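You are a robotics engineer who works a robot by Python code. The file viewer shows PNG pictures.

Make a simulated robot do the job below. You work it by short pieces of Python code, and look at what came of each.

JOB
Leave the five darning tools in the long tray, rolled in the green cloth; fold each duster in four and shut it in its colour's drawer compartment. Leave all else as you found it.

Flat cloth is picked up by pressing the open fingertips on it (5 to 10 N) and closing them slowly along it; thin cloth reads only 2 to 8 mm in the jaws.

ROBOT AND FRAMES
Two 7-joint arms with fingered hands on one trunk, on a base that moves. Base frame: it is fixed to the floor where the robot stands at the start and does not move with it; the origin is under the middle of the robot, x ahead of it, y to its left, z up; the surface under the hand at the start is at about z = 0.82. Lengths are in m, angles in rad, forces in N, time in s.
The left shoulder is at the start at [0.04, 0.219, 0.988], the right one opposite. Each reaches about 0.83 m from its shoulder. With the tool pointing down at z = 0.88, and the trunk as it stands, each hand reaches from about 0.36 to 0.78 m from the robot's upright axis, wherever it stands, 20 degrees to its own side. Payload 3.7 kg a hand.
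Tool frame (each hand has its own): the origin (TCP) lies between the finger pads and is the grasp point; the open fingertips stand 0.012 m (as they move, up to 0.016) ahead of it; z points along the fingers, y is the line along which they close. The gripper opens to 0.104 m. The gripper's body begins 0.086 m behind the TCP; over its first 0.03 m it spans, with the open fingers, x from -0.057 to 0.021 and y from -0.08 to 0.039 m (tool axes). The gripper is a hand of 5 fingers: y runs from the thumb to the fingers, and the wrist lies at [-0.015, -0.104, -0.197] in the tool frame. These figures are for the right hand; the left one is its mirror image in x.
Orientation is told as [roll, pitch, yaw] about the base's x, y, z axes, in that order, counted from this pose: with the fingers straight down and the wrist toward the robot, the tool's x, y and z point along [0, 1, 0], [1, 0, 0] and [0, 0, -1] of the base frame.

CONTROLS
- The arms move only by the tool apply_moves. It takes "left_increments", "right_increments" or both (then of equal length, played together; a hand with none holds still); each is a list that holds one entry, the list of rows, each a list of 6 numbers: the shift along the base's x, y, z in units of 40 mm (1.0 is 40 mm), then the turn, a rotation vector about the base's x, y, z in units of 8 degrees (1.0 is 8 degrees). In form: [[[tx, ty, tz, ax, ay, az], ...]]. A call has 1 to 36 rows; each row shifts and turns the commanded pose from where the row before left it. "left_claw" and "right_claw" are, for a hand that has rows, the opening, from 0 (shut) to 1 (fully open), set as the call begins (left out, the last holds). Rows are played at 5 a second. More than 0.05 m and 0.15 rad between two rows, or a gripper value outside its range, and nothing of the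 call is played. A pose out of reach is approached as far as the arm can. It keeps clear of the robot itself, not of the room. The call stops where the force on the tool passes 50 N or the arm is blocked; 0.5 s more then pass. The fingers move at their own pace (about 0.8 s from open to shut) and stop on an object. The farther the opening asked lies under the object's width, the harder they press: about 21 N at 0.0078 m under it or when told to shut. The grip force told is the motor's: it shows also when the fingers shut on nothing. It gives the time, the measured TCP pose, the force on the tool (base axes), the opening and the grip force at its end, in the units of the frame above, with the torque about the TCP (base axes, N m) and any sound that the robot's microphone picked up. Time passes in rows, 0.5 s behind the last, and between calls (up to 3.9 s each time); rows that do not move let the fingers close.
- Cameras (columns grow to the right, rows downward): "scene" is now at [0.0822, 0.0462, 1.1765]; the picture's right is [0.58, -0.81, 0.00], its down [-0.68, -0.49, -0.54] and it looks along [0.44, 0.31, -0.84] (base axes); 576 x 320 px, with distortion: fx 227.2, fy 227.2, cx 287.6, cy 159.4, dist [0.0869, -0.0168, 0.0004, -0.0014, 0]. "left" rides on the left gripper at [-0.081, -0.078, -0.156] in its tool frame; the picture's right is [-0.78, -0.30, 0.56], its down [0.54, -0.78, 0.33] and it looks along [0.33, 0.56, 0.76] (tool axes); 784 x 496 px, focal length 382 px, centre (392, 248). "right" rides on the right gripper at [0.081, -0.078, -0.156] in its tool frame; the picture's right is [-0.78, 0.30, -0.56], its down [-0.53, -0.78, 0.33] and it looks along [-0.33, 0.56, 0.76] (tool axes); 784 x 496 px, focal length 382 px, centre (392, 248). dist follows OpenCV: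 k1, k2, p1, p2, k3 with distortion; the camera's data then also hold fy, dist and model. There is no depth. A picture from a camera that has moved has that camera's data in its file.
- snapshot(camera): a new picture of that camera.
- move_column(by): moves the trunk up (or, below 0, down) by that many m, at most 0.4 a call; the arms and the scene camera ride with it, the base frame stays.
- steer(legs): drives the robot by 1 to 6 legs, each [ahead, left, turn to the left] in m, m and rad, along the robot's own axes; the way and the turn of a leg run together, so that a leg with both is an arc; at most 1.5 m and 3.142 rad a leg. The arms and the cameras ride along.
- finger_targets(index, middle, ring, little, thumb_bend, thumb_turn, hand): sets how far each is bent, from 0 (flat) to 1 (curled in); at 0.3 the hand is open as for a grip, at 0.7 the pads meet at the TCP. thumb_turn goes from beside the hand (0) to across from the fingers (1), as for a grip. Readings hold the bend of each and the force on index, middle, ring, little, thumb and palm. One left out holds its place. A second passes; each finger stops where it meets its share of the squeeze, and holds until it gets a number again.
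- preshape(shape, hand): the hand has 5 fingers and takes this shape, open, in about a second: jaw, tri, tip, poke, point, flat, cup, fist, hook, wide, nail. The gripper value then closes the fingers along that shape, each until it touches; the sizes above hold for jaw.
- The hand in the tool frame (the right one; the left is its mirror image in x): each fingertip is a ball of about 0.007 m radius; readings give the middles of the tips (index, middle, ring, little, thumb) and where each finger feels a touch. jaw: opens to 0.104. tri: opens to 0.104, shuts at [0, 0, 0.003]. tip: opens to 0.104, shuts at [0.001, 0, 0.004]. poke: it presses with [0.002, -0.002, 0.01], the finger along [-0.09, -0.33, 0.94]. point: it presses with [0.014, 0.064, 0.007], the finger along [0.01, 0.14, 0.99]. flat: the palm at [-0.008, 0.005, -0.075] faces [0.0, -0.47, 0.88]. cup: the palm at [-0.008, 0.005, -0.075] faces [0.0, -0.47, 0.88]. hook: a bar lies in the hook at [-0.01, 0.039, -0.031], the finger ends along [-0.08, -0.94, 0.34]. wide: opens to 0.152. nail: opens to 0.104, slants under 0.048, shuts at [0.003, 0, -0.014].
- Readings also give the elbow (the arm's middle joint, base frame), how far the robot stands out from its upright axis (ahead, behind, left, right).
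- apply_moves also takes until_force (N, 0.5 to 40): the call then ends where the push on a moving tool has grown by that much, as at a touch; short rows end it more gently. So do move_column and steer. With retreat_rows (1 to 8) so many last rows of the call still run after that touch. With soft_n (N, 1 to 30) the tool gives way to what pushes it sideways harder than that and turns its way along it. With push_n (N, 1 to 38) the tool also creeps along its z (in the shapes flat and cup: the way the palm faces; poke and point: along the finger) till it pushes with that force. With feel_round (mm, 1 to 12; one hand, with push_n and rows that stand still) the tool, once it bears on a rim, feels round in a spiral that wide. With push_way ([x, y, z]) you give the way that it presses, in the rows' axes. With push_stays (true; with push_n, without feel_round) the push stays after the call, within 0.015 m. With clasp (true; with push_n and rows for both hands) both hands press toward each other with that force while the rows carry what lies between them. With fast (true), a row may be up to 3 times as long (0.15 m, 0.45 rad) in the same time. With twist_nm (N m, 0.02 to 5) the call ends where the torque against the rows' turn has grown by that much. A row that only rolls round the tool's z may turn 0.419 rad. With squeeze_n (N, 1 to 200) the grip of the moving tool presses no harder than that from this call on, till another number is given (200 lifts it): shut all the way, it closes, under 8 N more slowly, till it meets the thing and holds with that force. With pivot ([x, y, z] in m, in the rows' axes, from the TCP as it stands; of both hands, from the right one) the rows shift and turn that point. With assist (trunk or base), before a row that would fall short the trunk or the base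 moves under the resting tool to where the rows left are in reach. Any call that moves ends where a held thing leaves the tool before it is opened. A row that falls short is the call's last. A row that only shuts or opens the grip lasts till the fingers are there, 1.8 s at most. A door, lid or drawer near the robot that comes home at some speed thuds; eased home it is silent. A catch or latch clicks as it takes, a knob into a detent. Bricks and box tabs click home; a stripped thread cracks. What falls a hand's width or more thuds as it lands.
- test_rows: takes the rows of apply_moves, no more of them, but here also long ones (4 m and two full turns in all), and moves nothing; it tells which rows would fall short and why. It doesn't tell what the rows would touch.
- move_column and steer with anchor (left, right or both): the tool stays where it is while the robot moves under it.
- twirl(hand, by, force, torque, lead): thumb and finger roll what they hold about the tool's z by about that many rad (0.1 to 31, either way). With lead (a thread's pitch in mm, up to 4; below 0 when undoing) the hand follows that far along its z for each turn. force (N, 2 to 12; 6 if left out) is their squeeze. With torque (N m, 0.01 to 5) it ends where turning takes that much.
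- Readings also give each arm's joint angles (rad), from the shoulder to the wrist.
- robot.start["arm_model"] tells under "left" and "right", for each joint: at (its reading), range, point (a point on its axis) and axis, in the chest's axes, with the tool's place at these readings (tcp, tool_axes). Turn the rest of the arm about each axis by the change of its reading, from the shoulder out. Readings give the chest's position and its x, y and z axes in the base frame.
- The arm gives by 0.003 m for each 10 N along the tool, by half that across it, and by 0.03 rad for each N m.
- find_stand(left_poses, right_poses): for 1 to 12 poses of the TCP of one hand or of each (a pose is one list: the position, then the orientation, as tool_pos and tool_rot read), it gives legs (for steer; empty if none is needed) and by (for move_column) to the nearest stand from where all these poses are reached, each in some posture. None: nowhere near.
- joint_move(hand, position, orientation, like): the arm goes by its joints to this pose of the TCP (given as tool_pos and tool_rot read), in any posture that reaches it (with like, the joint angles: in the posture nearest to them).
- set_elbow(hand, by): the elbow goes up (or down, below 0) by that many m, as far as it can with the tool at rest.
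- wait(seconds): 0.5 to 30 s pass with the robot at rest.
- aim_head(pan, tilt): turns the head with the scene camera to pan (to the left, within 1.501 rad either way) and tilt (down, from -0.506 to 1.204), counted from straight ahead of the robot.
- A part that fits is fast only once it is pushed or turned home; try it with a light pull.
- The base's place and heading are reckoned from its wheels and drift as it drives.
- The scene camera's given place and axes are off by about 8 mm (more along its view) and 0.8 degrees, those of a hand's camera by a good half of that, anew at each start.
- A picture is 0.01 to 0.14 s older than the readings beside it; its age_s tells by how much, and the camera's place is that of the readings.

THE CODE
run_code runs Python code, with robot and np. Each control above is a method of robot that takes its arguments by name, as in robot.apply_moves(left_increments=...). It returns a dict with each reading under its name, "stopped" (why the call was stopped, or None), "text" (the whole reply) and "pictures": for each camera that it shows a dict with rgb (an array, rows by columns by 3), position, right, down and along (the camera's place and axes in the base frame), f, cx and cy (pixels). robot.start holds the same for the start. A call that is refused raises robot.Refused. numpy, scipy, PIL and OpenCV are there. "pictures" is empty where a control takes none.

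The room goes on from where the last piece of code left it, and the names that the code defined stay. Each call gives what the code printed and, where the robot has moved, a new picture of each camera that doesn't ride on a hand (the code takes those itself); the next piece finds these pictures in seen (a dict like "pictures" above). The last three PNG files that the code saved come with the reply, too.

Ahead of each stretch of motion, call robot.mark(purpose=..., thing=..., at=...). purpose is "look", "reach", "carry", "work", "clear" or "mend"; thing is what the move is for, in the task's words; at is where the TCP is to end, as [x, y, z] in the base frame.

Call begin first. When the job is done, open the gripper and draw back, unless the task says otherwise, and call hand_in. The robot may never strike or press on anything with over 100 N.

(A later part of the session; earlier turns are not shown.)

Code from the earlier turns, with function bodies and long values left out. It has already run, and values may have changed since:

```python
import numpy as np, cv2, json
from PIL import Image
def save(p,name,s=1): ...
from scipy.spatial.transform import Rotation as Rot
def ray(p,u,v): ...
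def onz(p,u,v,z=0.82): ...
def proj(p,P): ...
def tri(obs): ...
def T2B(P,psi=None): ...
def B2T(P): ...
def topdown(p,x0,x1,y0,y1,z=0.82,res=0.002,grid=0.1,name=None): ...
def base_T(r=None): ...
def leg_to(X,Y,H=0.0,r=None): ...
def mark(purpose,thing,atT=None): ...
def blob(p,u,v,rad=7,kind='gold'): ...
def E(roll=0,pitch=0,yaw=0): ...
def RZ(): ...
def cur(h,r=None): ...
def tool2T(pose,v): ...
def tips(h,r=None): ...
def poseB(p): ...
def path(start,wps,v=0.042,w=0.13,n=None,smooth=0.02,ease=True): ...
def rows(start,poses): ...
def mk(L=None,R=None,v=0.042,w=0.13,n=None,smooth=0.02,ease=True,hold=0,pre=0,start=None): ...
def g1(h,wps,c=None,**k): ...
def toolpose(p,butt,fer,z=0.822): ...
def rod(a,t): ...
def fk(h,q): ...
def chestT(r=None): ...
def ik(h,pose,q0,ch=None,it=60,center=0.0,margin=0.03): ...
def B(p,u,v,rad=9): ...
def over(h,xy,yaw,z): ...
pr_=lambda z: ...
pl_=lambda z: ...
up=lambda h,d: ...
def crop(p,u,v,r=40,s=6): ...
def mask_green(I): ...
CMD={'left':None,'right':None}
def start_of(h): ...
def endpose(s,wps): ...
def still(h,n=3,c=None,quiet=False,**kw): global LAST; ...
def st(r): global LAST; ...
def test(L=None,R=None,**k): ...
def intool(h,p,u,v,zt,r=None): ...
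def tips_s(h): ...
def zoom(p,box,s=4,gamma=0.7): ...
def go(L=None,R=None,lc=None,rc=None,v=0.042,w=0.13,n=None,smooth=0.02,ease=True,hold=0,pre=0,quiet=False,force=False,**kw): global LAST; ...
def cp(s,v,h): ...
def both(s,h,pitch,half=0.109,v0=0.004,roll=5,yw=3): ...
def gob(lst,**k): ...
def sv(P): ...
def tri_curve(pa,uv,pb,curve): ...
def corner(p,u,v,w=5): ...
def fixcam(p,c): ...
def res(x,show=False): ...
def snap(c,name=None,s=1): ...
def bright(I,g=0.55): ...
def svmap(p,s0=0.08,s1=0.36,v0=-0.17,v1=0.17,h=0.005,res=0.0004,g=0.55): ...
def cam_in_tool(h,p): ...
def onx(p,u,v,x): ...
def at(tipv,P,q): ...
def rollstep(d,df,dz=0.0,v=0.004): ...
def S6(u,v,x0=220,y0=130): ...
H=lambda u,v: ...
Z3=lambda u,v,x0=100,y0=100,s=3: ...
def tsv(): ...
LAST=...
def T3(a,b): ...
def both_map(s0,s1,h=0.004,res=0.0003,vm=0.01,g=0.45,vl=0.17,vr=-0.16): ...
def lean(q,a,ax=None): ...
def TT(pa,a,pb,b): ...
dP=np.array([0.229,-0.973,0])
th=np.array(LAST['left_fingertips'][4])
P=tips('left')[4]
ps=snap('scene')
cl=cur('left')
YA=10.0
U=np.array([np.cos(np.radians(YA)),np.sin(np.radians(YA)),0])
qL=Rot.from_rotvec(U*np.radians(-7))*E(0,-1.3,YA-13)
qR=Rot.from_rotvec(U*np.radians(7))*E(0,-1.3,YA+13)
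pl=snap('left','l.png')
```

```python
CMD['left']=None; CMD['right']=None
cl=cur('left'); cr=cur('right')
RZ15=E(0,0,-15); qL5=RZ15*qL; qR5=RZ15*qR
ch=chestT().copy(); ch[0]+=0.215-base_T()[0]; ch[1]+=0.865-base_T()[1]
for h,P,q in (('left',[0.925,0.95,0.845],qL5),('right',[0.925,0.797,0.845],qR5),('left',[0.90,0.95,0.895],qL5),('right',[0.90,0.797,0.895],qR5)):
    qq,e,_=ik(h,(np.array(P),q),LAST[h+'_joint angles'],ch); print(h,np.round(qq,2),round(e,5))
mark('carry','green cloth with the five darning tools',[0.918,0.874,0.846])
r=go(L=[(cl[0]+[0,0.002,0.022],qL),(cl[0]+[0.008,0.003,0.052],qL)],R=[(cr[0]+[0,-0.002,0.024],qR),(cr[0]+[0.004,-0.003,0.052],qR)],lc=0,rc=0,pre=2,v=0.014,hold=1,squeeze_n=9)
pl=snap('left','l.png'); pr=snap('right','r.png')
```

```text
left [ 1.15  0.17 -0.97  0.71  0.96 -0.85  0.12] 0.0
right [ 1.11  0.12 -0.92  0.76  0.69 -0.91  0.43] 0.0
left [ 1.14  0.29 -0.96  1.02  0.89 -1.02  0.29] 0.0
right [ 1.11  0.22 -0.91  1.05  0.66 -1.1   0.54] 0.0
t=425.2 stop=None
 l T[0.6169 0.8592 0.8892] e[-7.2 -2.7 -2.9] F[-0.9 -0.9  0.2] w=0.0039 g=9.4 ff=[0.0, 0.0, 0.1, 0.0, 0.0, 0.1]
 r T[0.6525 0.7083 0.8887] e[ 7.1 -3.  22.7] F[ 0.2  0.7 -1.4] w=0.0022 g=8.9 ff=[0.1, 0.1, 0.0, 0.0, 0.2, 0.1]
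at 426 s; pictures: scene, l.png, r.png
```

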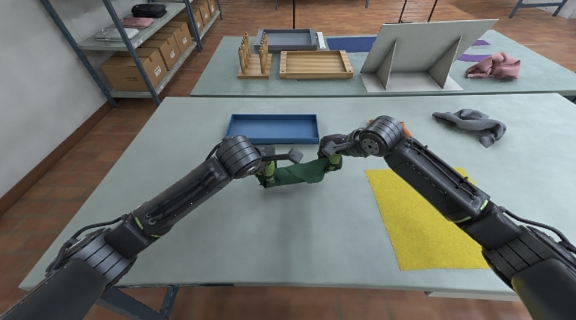

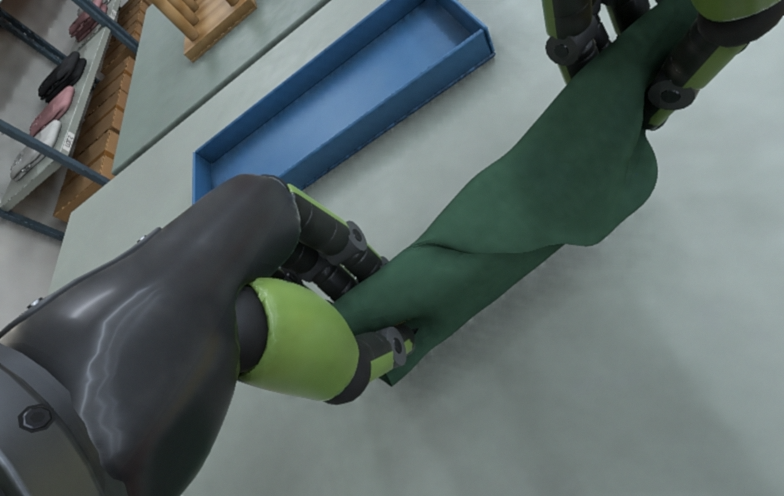

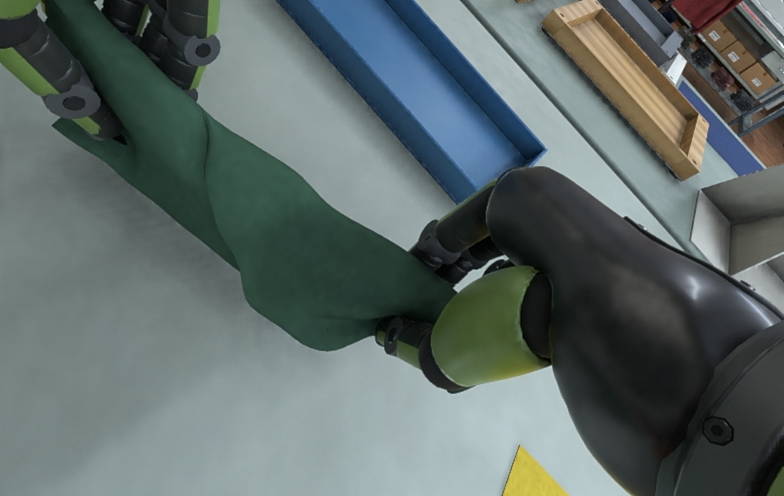

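```python
leg=leg_to(0.215,0.865); print(leg)
r=robot.steer(legs=[leg]); st(r); print(base_T())
CMD['left']=None; CMD['right']=None
cl=cur('left'); cr=cur('right')
if not r['stopped'] and r['left_gripper_width']>0.001 and r['right_gripper_width']>0.0005:
    r=go(L=[(np.array([0.80,0.938,0.907]),E(0,0,-9)*qL),(np.array([0.86,0.952,0.905]),qL5)],R=[(np.array([0.812,0.783,0.897]),E(0,0,-9)*qR),(np.array([0.86,0.796,0.895]),qR5)],v=0.022)
pl=snap('left','l.png'); pr=snap('right','r.png')
```

```text
[0.1134122649908241, 0.052681722465099036, 0.0020000000000000018]
t=431.1 stop=None
 l T[0.7327 0.9144 0.89  ] e[-7.2 -2.6 -2.9] F[ 0.9  0.1 -0.8] w=0.0032 g=8.8 ff=[0.0, 0.0, 0.1, 0.1, 0.0, 0.0]
 r T[0.7669 0.7636 0.888 ] e[ 7.1 -3.  22.7] F[ 0.1  0.6 -0.1] w=0.0022 g=9.4 ff=[0.1, 0.1, 0.0, 0.0, 0.0, 0.0]
[0.2181 0.8694 0.004 ]
t=433.4 stop=None
 l T[0.8604 0.9535 0.9032] e[ -6.8  -2.8 -17.4] F[-0.4 -1.8 -0.5] w=0.0032 g=9.1 ff=[0.0, 0.1, 0.0, 0.0, 0.0, 0.1]
 r T[0.8597 0.7963 0.8959] e[ 6.6 -2.6  7.6] F[ 0.6  1.4 -1.2] w=0.0022 g=8.4 ff=[0.0, 0.0, 0.1, 0.0, 0.0, 0.0]
at 434 s; pictures: scene, l.png, r.png
```

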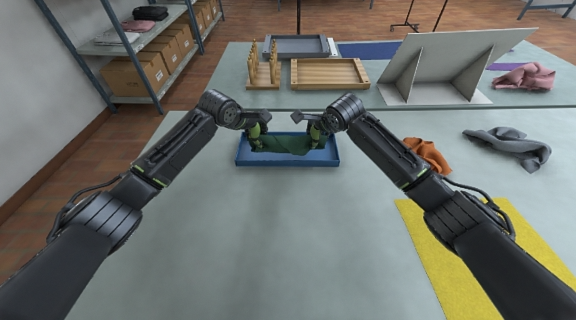

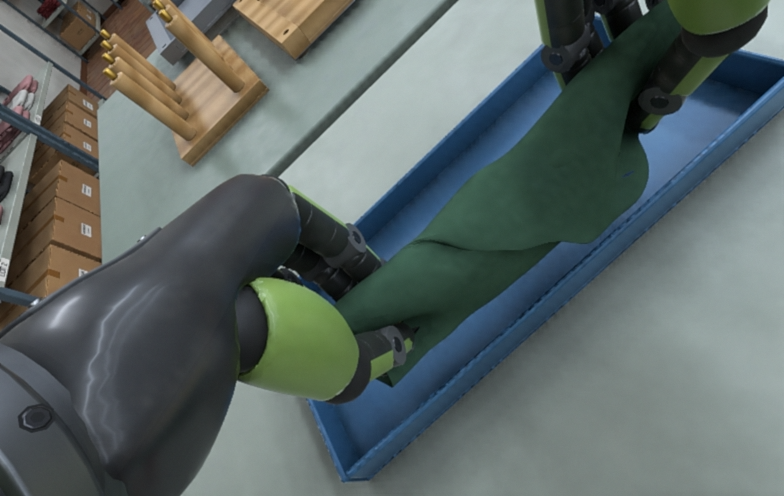

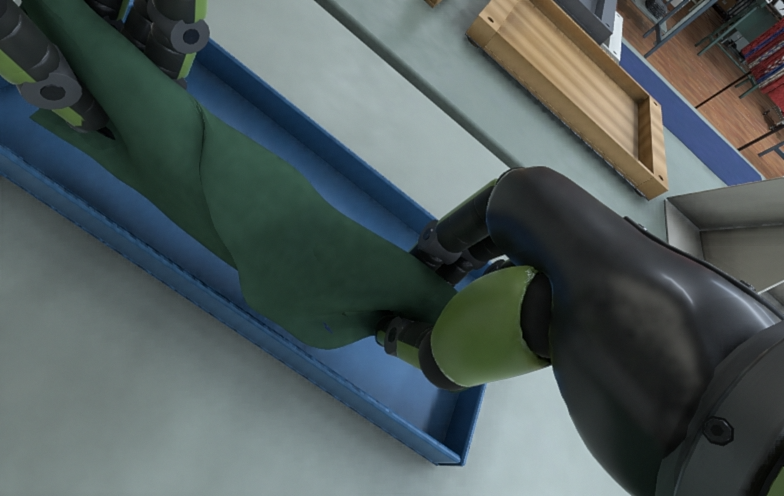

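```python
nl=B2T(onz(pl,345,480,0.8455)); nr=B2T(onz(pr,463,464,0.8455)); fr=B2T(onz(pl,784,68,0.8455)); print(np.round(nl,3),np.round(nr,3),np.round(fr,3))
dx=np.clip((nl[0]+nr[0])/2-0.831,-0.015,0.015); dy=np.clip((nl[1]+nr[1])/2-0.872,-0.015,0.015); print(dx,dy)
o=np.array([dx,dy,0])
r=go(L=[(o+[0.876,0.951,0.885],qL5),(o+[0.895,0.951,0.866],qL5),(o+[0.913,0.951,0.856],qL5)],R=[(o+[0.876,0.796,0.877],qR5),(o+[0.897,0.796,0.859],qR5),(o+[0.915,0.796,0.848],qR5)],v=0.014,hold=2)
pl=snap('left','l.png'); pr=snap('right','r.png')
```

```text
[0.835 1.042 0.846] [0.832 0.702 0.846] [0.836 0.708 0.846]
0.0024570164262665006 6.40596440021346e-05
t=436.3 stop=None
 l T[0.9143 0.9515 0.8556] e[ -6.9  -2.9 -17.3] F[-0.1 -0.1 -0.4] w=0.0029 g=9.1 ff=[0.1, 0.0, 0.0, 0.0, 0.0, 0.1]
 r T[0.9178 0.7955 0.8478] e[ 6.7 -2.6  7.6] F[ 0.1  0.5 -0.3] w=0.0022 g=9.1 ff=[0.0, 0.0, 0.0, 0.1, 0.0, 0.0]
at 436 s; pictures: scene, l.png, r.png
```

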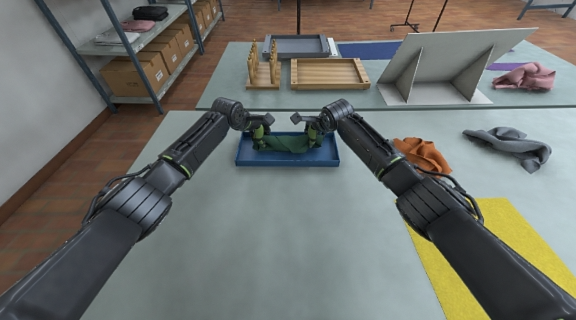

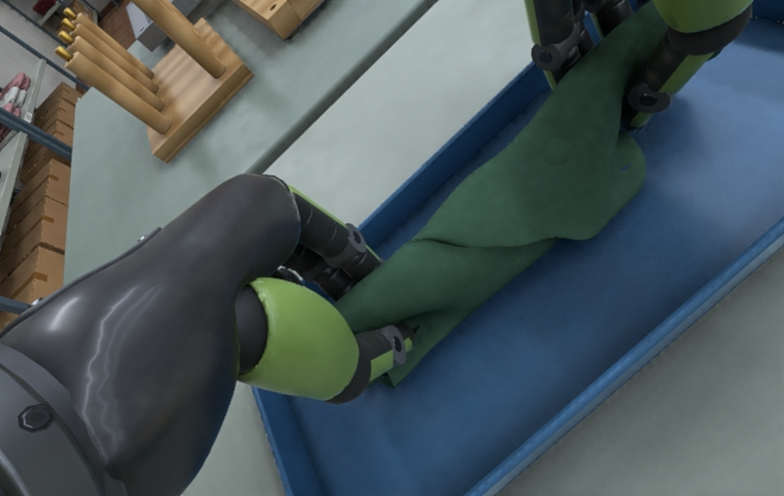

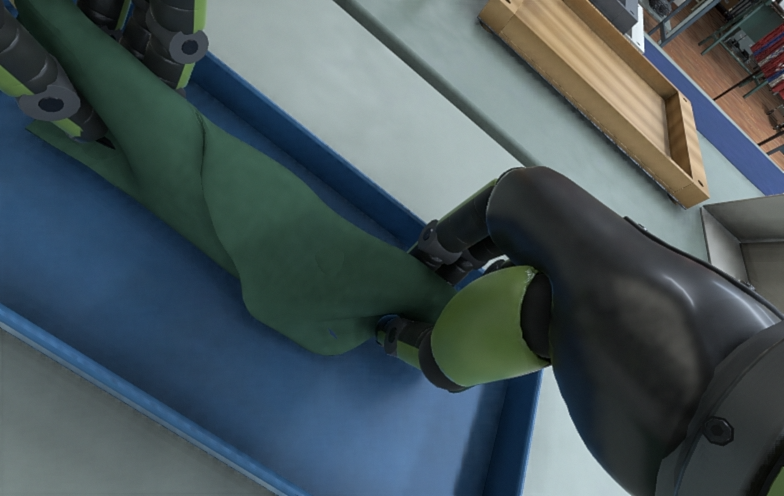

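```python
r=go(L=[(o+[0.915,0.952,0.843],qL5)],R=[(o+[0.916,0.795,0.841],qR5)],v=0.006,until_force=2.5)
cl=cur('left'); cr=cur('right'); CMD['left']=None; CMD['right']=None
mark('clear','green cloth with the five darning tools',[0.88,0.874,0.93])
r=go(L=[(cl[0]+[-0.002,0,0.002],cl[1])],R=[(cr[0]+[-0.002,0,0.002],cr[1])],lc=0.6,rc=0.6,n=1,hold=3,quiet=True)
r=go(L=[(cl[0]+[-0.003,0.002,0.04],qL5),(np.array([0.89,0.975,0.925]),qL5)],R=[(cr[0]+[-0.003,-0.002,0.04],qR5),(np.array([0.89,0.765,0.925]),qR5)],v=0.025)
pl=snap('left','l.png'); pr=snap('right','r.png')
```

```text
!! left off target by [-0.0012 -0.0008  0.0072]
t=437.6 stop=stopped in row 4 (left hand): the force on the tool changed by as much as was asked; the commanded pose now lies on the row's line, as far along as the tool got
 l T[0.9162 0.9513 0.8502] e[ -6.8  -2.9 -17.4] F[-0.  -0.5  0.5] w=0.0030 g=9.4 ff=[0.1, 0.0, 0.1, 0.0, 0.1, 0.0]
 r T[0.9181 0.7956 0.8457] e[ 6.7 -2.6  7.6] F[-0.   0.9  0.8] w=0.0022 g=8.9 ff=[0.0, 0.1, 0.1, 0.1, 0.0, 0.1]
 stopped in row 4 (left hand): the force on the tool changed by as much as was asked; the commanded pose now lies on the row's line, as far along as the tool got
t=440.9 stop=None
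 l T[0.8892 0.9765 0.9246] e[ -6.8  -2.8 -17.9] F[0.5 0.8 1. ] w=0.0611 g=0.1 ff=[0.1, 0.0, 0.0, 0.0, 0.0, 0.0]
 r T[0.8897 0.764  0.9241] e[ 6.7 -3.   7.9] F[0.4 0.5 0.6] w=0.0613 g=0.0 ff=[0.0, 0.1, 0.1, 0.0, 0.0, 0.0]
at 441 s; pictures: scene, l.png, r.png
```

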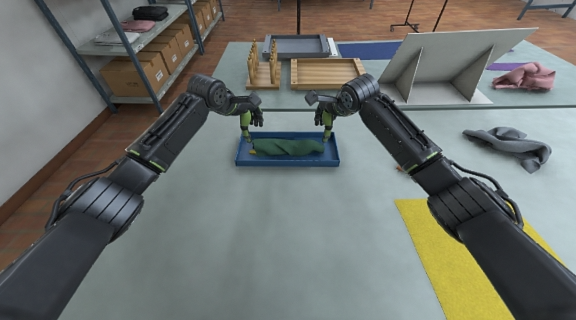

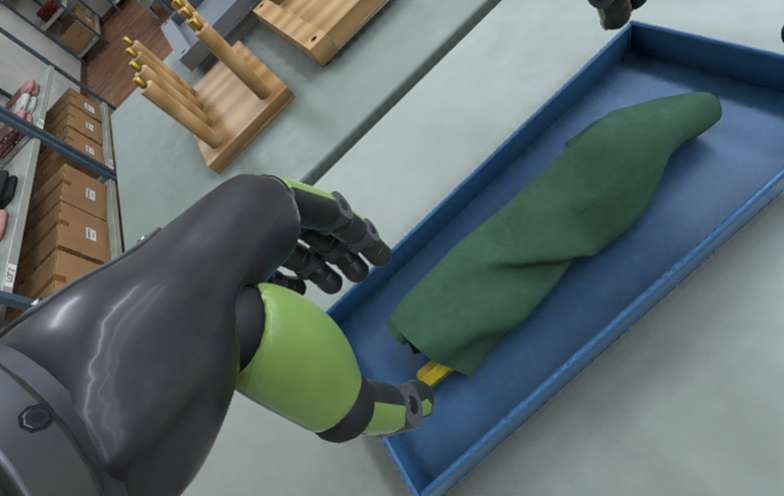

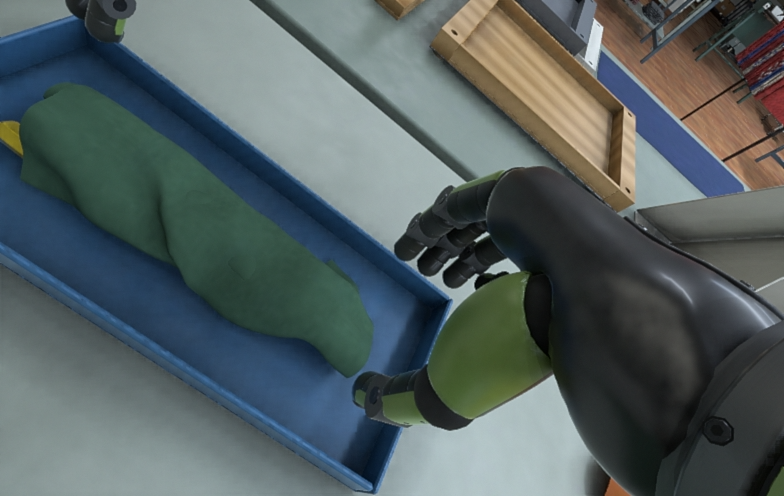

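```python
zoom(pl,(370,270,520,420),7,0.45).save('a.png'); zoom(pr,(0,60,150,230),6,0.45).save('b.png')
a=bright(topdown(pl,0.82,0.99,0.69,1.06,z=0.835,res=0.0003,grid=0.02),0.55); b=bright(topdown(pr,0.82,0.99,0.69,1.06,z=0.835,res=0.0003,grid=0.02),0.55)
I=Image.new('RGB',(a.width,a.height*2)); I.paste(a,(0,0)); I.paste(b,(0,a.height)); I.save('c.png')
```

```text
at 441 s; pictures: a.png, b.png, c.png
```

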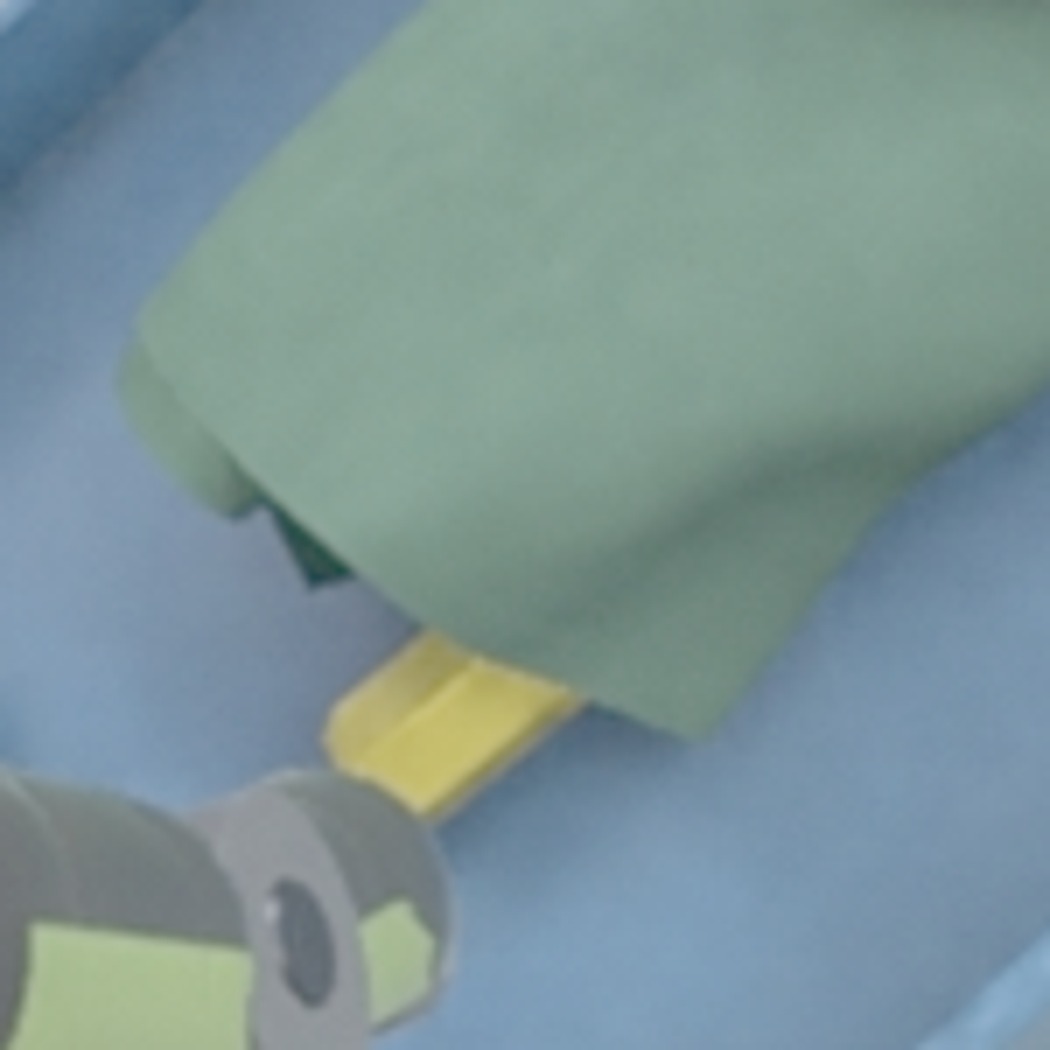

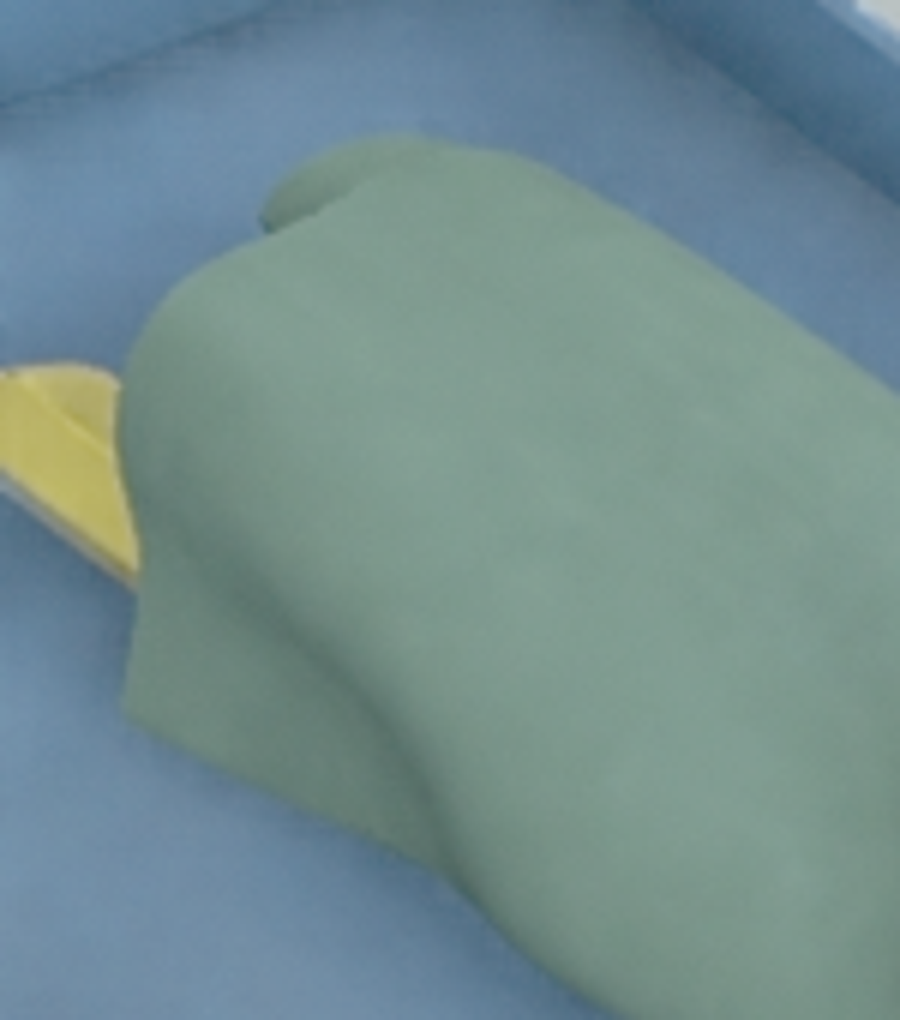

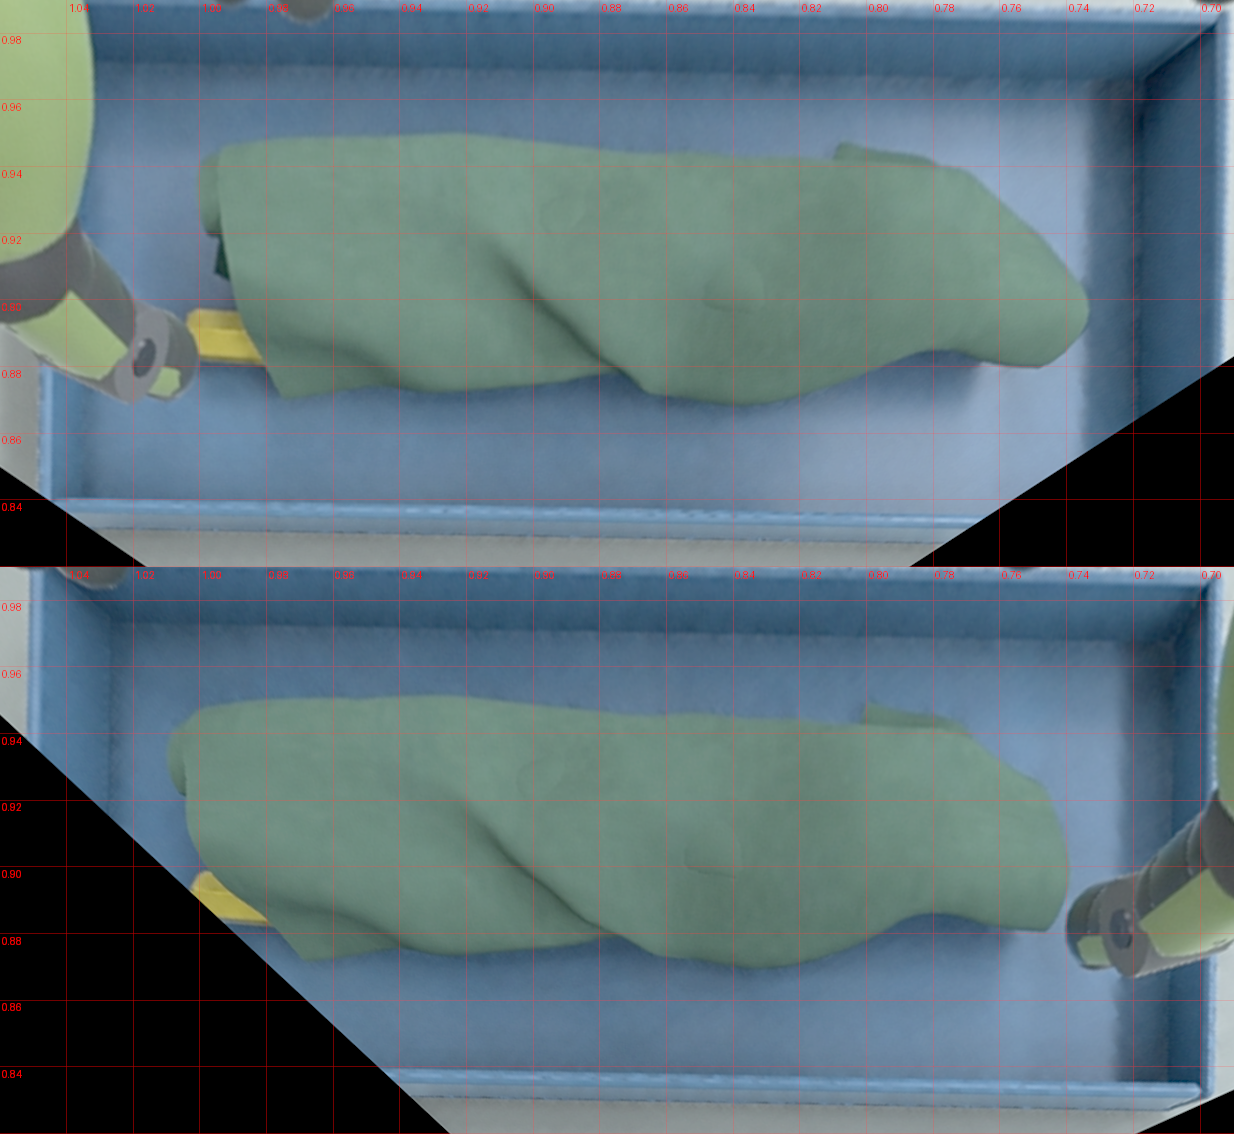

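```python
plo=pl
thL=np.array([0.0003,-0.049,0.0027]); qP=E(0,-25,-15)
mark('mend','yellow darning tool',[0.93,0.975,0.856])
qRh=E(5,-1.3,10)
r=go(L=[at(thL,[0.885,1.012,0.885],E(0,-18,-15)),at(thL,[0.889,1.018,0.848],qP)],R=[(np.array([0.905,0.788,0.90]),qRh),(np.array([0.91,0.797,0.872]),qRh)],lc=0.8,rc=0.15,v=0.02)
print(np.round(tips('left'),4))
pl=snap('left','l.png'); pr=snap('right','r.png'); zoom(pl,(350,300,560,480),5,0.45).save('a.png')
```

```text
t=442.6 stop=None
 l T[0.9285 1.0067 0.873 ] e[  0.1 -25.  -15.2] F[0.5 0.4 0.1] w=0.0832 g=0.1 ff=[0.0, 0.0, 0.1, 0.1, 0.0, 0.0]
 r T[0.9101 0.7962 0.872 ] e[ 5.3 -1.4 10. ] F[-0.1  0.5  0.6] w=0.0149 g=0.0 ff=[0.0, 0.0, 0.0, 0.1, 0.0, 0.0]
[[0.971  0.9886 0.8903]
 [0.9759 1.006  0.89  ]
 [0.979  1.0213 0.8946]
 [0.9771 1.0378 0.9075]
 [0.8874 1.0177 0.8497]]
at 443 s; pictures: scene, l.png, r.png, a.png
```

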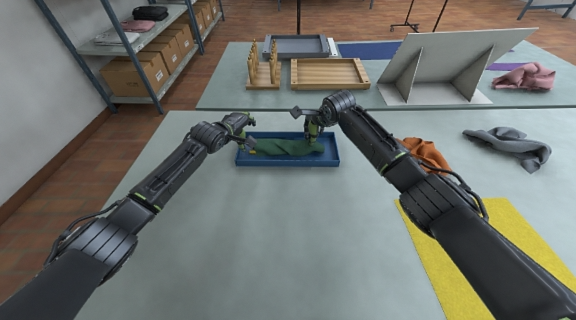

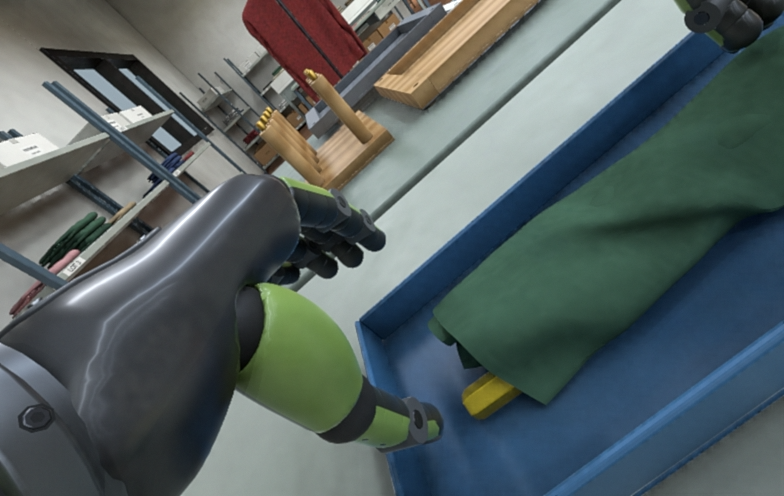

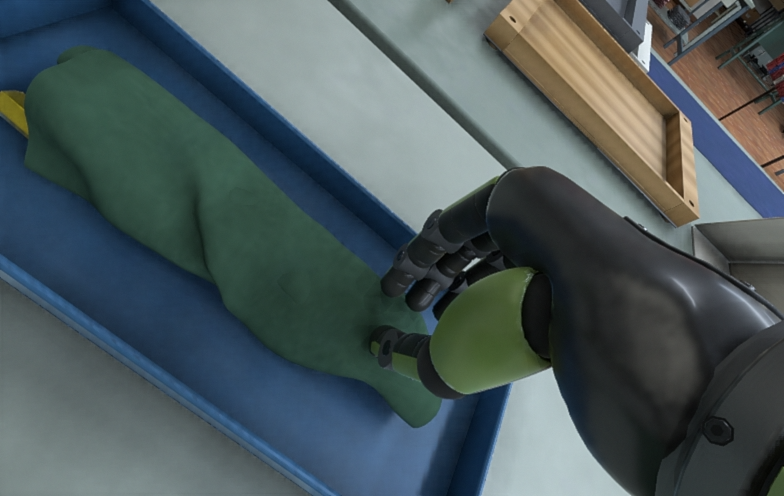

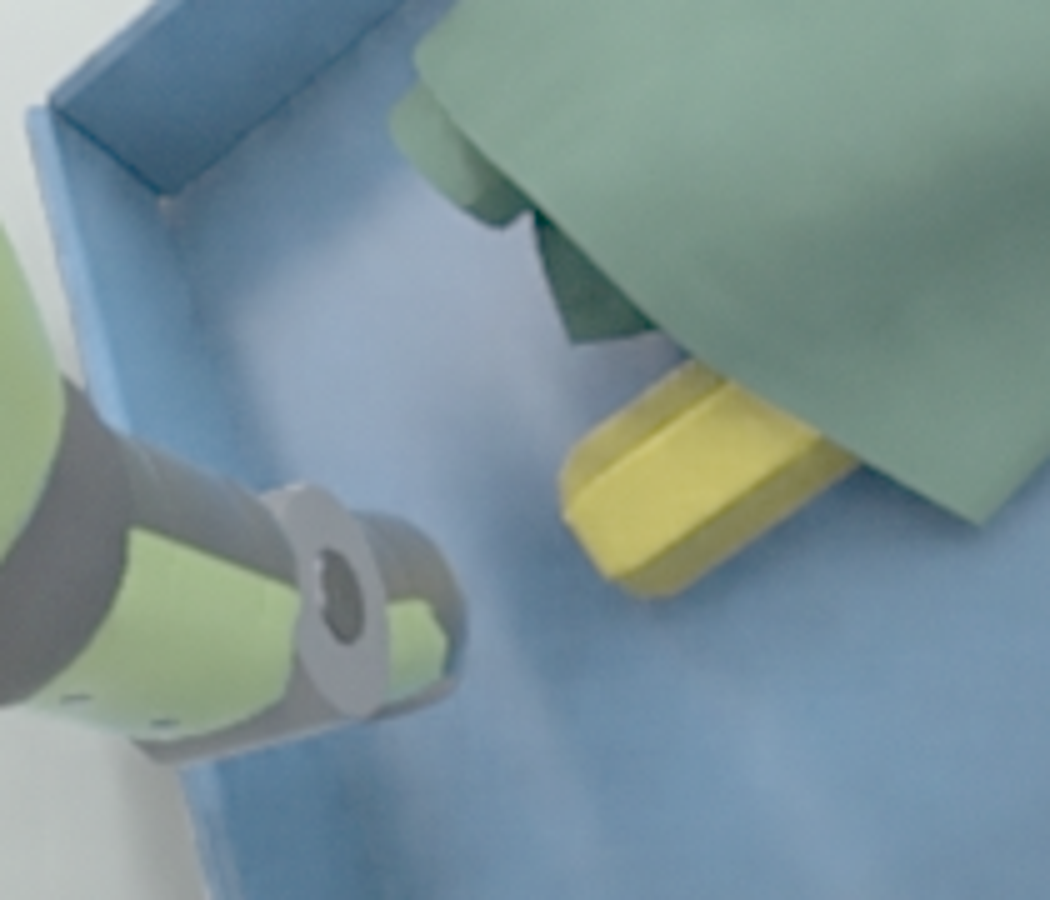

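```python
print(TT(pl,(470,409),plo,(423.6,380.7)))
r=go(R=[(np.array([0.91,0.797,0.838]),qRh)],v=0.008,until_force=2.5)
thL=np.array(LAST['left_fingertips'][4])
r=go(L=[at(thL,[0.8895,1.0135,0.838],qP),at(thL,[0.89,1.012,0.8325],qP)],v=0.01,until_force=3,quiet=True)
print(np.round(tips('left')[4],4))
r=go(L=[at(thL,[0.8905,0.984,0.8335],qP)],v=0.006,until_force=3)
print(np.round(tips('left')[4],4))
pl=snap('left','l.png'); pr=snap('right','r.png'); zoom(pl,(350,280,560,460),5,0.45).save('a.png')
```

```text
(array([0.8889, 1.0023, 0.8354]), np.float64(0.0009))
!! right off target by [ 0.0001 -0.0001  0.0072]
t=444.7 stop=stopped in row 7 (right hand): the force on the tool changed by as much as was asked; the commanded pose now lies on the row's line, as far along as the tool got
 l T[0.9285 1.0064 0.8728] e[  0.1 -25.  -15.2] F[ 0.2 -0.2 -0.4] w=0.0832 g=0.0 ff=[0.0, 0.0, 0.1, 0.0, 0.1, 0.1]
 r T[0.9101 0.7969 0.8452] e[ 5.3 -1.4 10. ] F[-0.3  0.3 -0.2] w=0.0153 g=0.0 ff=[0.0, 0.1, 0.0, 0.0, 0.0, 0.1]
 stopped in row 7 (right hand): the force on the tool changed by as much as was asked; the commanded pose now lies on the row's line, as far along as the tool got
[0.8888 1.0137 0.835 ]
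t=448.7 stop=None
 l T[0.9306 0.9736 0.8571] e[  0.1 -25.  -15.3] F[-0.1  0.7  0.9] w=0.0846 g=0.0 ff=[0.0, 0.0, 0.0, 0.1, 1.1, 0.0]
 r T[0.9103 0.7967 0.8456] e[ 5.3 -1.4 10. ] F[0.2 0.5 0. ] w=0.0148 g=0.0 ff=[0.0, 0.0, 0.0, 0.0, 0.0, 0.1]
[0.8887 0.9853 0.8336]
at 449 s; pictures: scene, l.png, r.png, a.png
```

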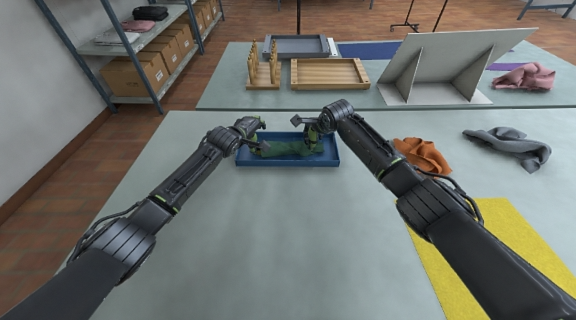

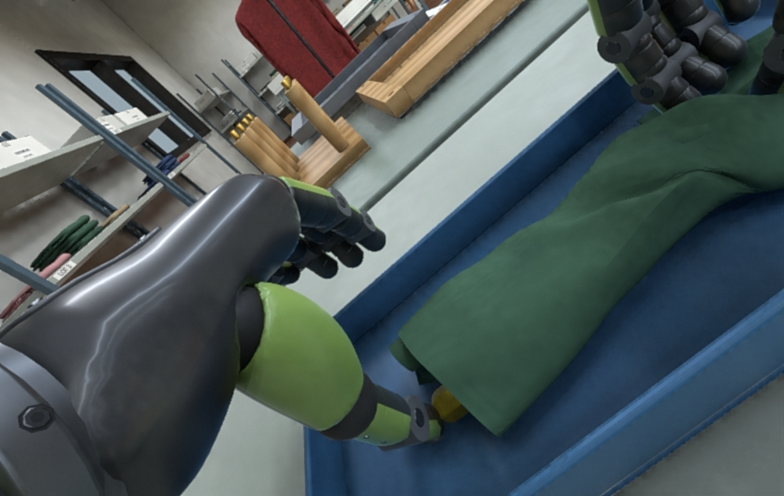

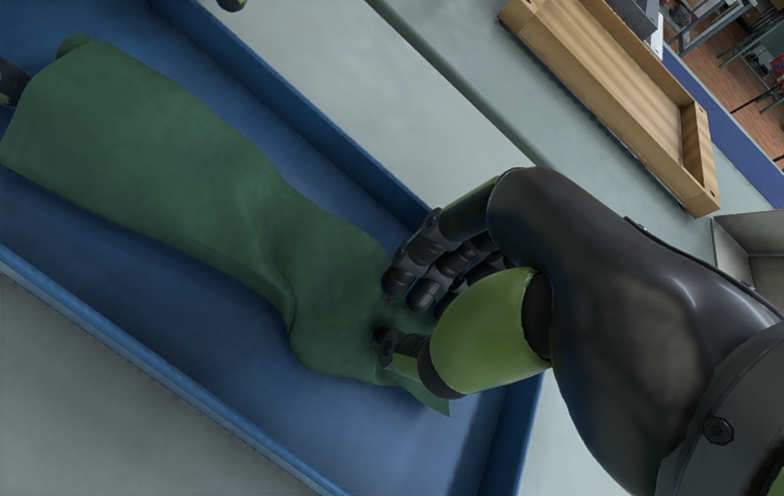

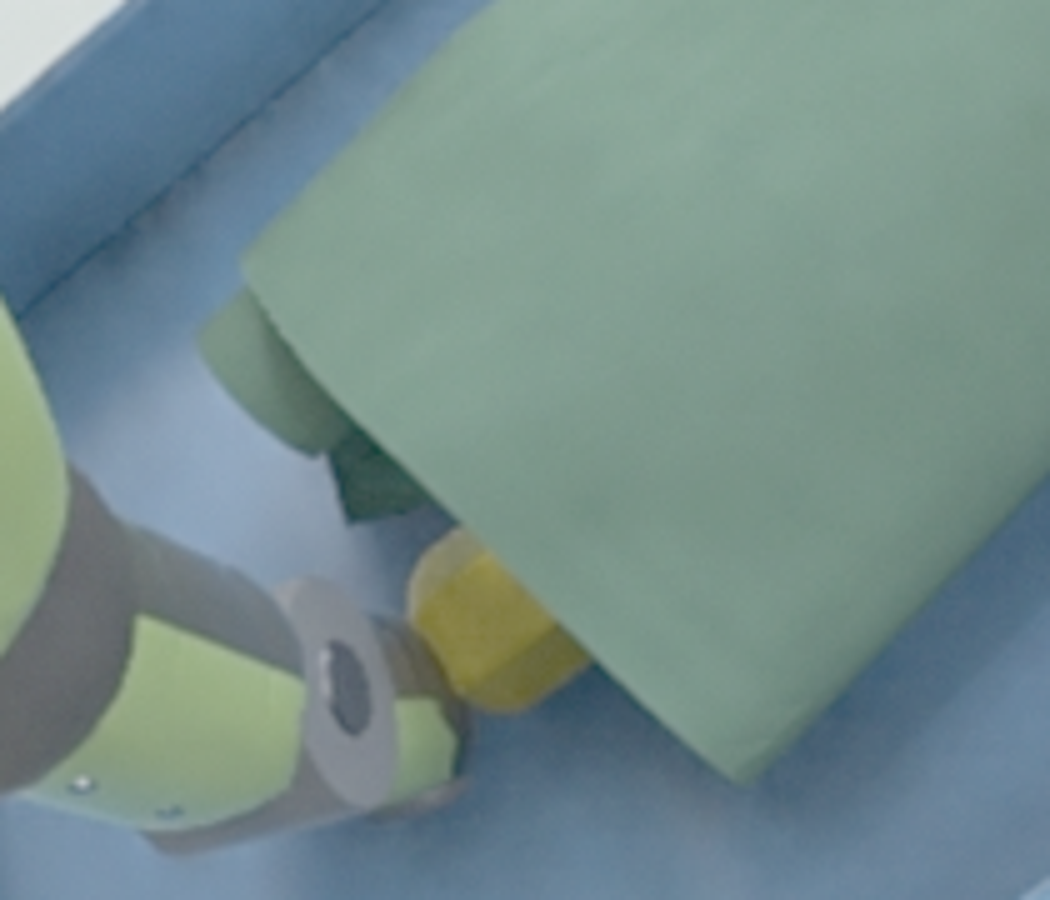

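```python
CMD['left']=None; CMD['right']=None
cl=cur('left'); cr=cur('right')
r=go(R=[(cr[0]+[0,-0.004,-0.004],qRh),(cr[0]+[0,-0.02,-0.005],qRh)],v=0.008)
mark('clear','green cloth with the five darning tools',[0.88,0.88,0.93])
r=go(L=[(cl[0]+[0,0.01,0.004],cl[1]),(cl[0]+[-0.01,0.016,0.04],E(0,-20,-18)),(np.array([0.88,1.0,0.935]),E(0,-8,-30))],R=[(cr[0]+[0,-0.022,0.01],qRh),(cr[0]+[-0.005,-0.03,0.045],qRh),(np.array([0.87,0.735,0.93]),E(0,-3,25))],v=0.025,smooth=0.008)
pl=snap('left','l.png'); pr=snap('right','r.png')
a=bright(topdown(pl,0.82,0.99,0.69,1.06,z=0.835,res=0.0003,grid=0.02),0.55); b=bright(topdown(pr,0.82,0.99,0.69,1.06,z=0.835,res=0.0003,grid=0.02),0.55)
I=Image.new('RGB',(a.width,a.height*2)); I.paste(a,(0,0)); I.paste(b,(0,a.height)); I.save('c.png')
```

```text
t=453.0 stop=None
 l T[0.9305 0.9735 0.8568] e[  0.1 -25.  -15.2] F[0.5 0.1 0.2] w=0.0834 g=0.0 ff=[0.1, 0.0, 0.0, 0.0, 0.1, 0.1]
 r T[0.9088 0.7766 0.8417] e[ 4.9 -1.3 10.2] F[0.2 0.1 1.5] w=0.0164 g=0.0 ff=[0.0, 0.1, 0.0, 0.0, 0.1, 0.0]
t=455.0 stop=None
 l T[0.8792 0.999  0.935 ] e[ -0.1  -8.1 -29.9] F[-0.  -0.3 -0.5] w=0.0834 g=0.1 ff=[0.0, 0.0, 0.0, 0.1, 0.0, 0.0]
 r T[0.8675 0.7331 0.93  ] e[-0.4 -2.9 25.2] F[-0.  -0.3 -1.4] w=0.0153 g=0.1 ff=[0.0, 0.0, 0.1, 0.0, 0.1, 0.0]
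at 455 s; pictures: scene, l.png, r.png, c.png
```

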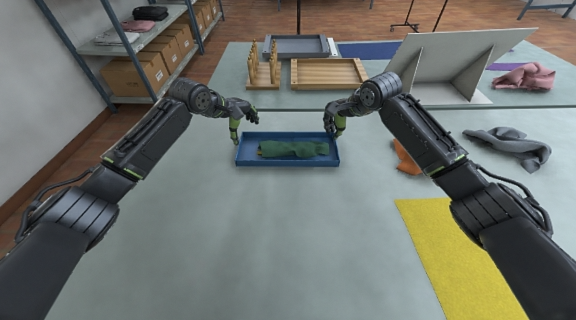

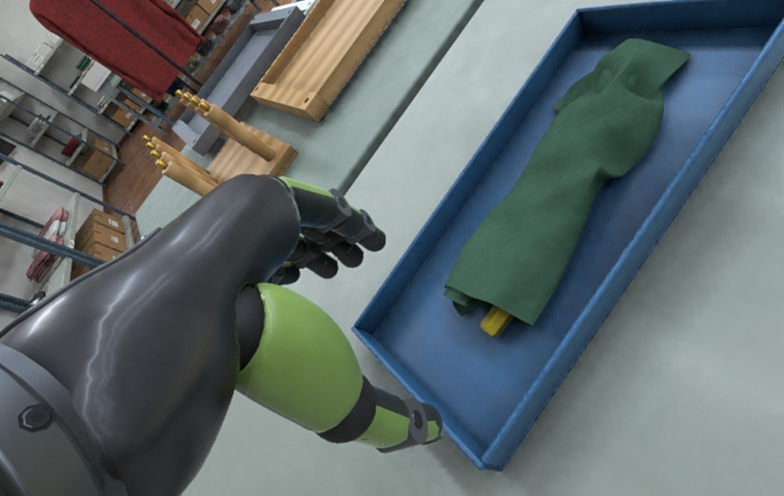

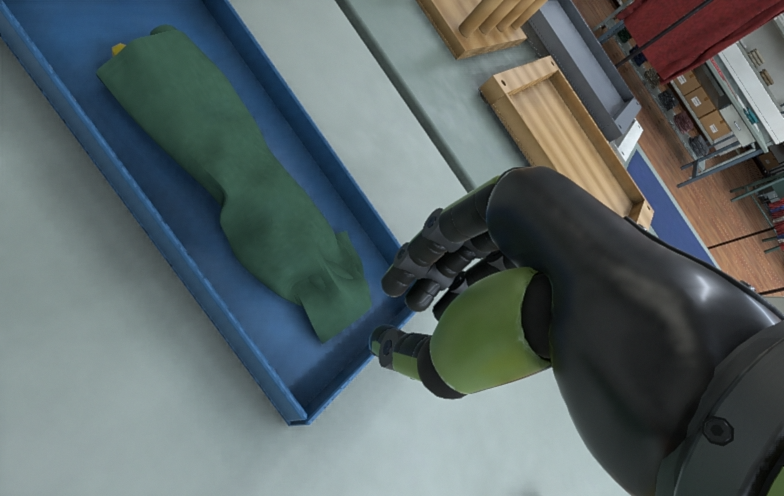

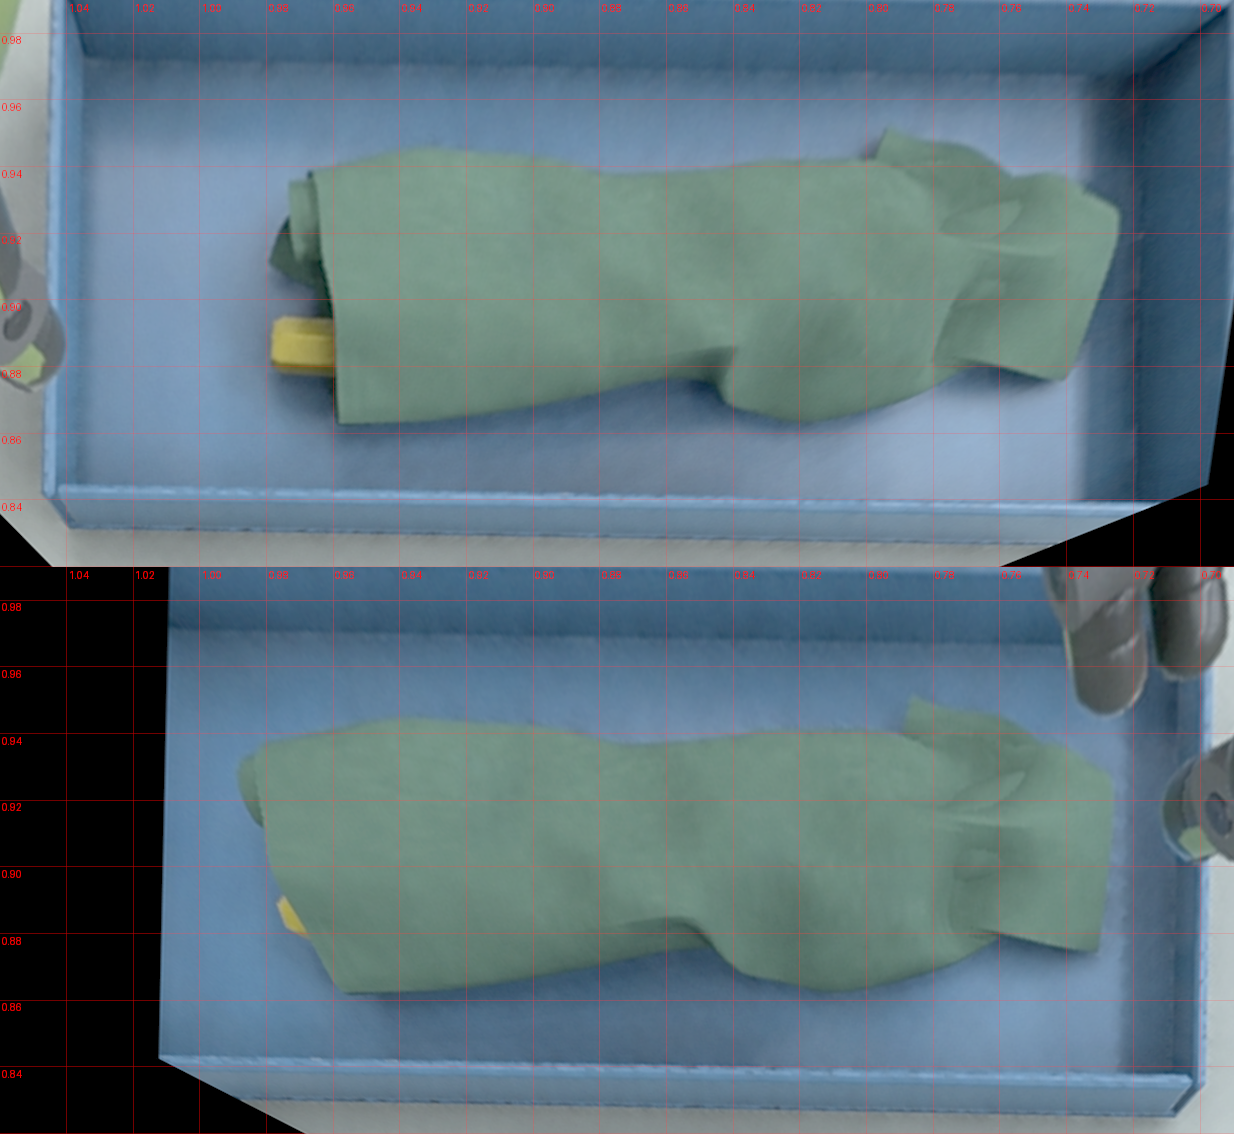

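```python
mark('reach','yellow duster',[0.68,0.425,0.93])
leg=leg_to(0.03,0.425); print(leg)
r=robot.steer(legs=[leg]); st(r); print(base_T())
CMD['left']=None; CMD['right']=None
pl=snap('left','l.png'); pr=snap('right','r.png'); ps=snap('scene'); save(ps,'s.png',2)
```

```text
[-0.18908429038178437, -0.4440012186949124, -0.0040000000000000036]
t=458.3 stop=None
 l T[0.6847 0.5366 0.9352] e[  0.   -8.1 -30.7] F[0. 0. 0.] w=0.0834 g=0.1 ff=[0.0, 0.1, 0.0, 0.0, 0.0, 0.1]
 r T[0.6716 0.2707 0.9301] e[-0.3 -2.9 24.4] F[-0.1 -0.9  0.1] w=0.0153 g=0.0 ff=[0.1, 0.0, 0.0, 0.0, 0.0, 0.1]
[ 0.0227  0.4133 -0.009 ]
at 458 s; pictures: scene, l.png, r.png, s.png
```

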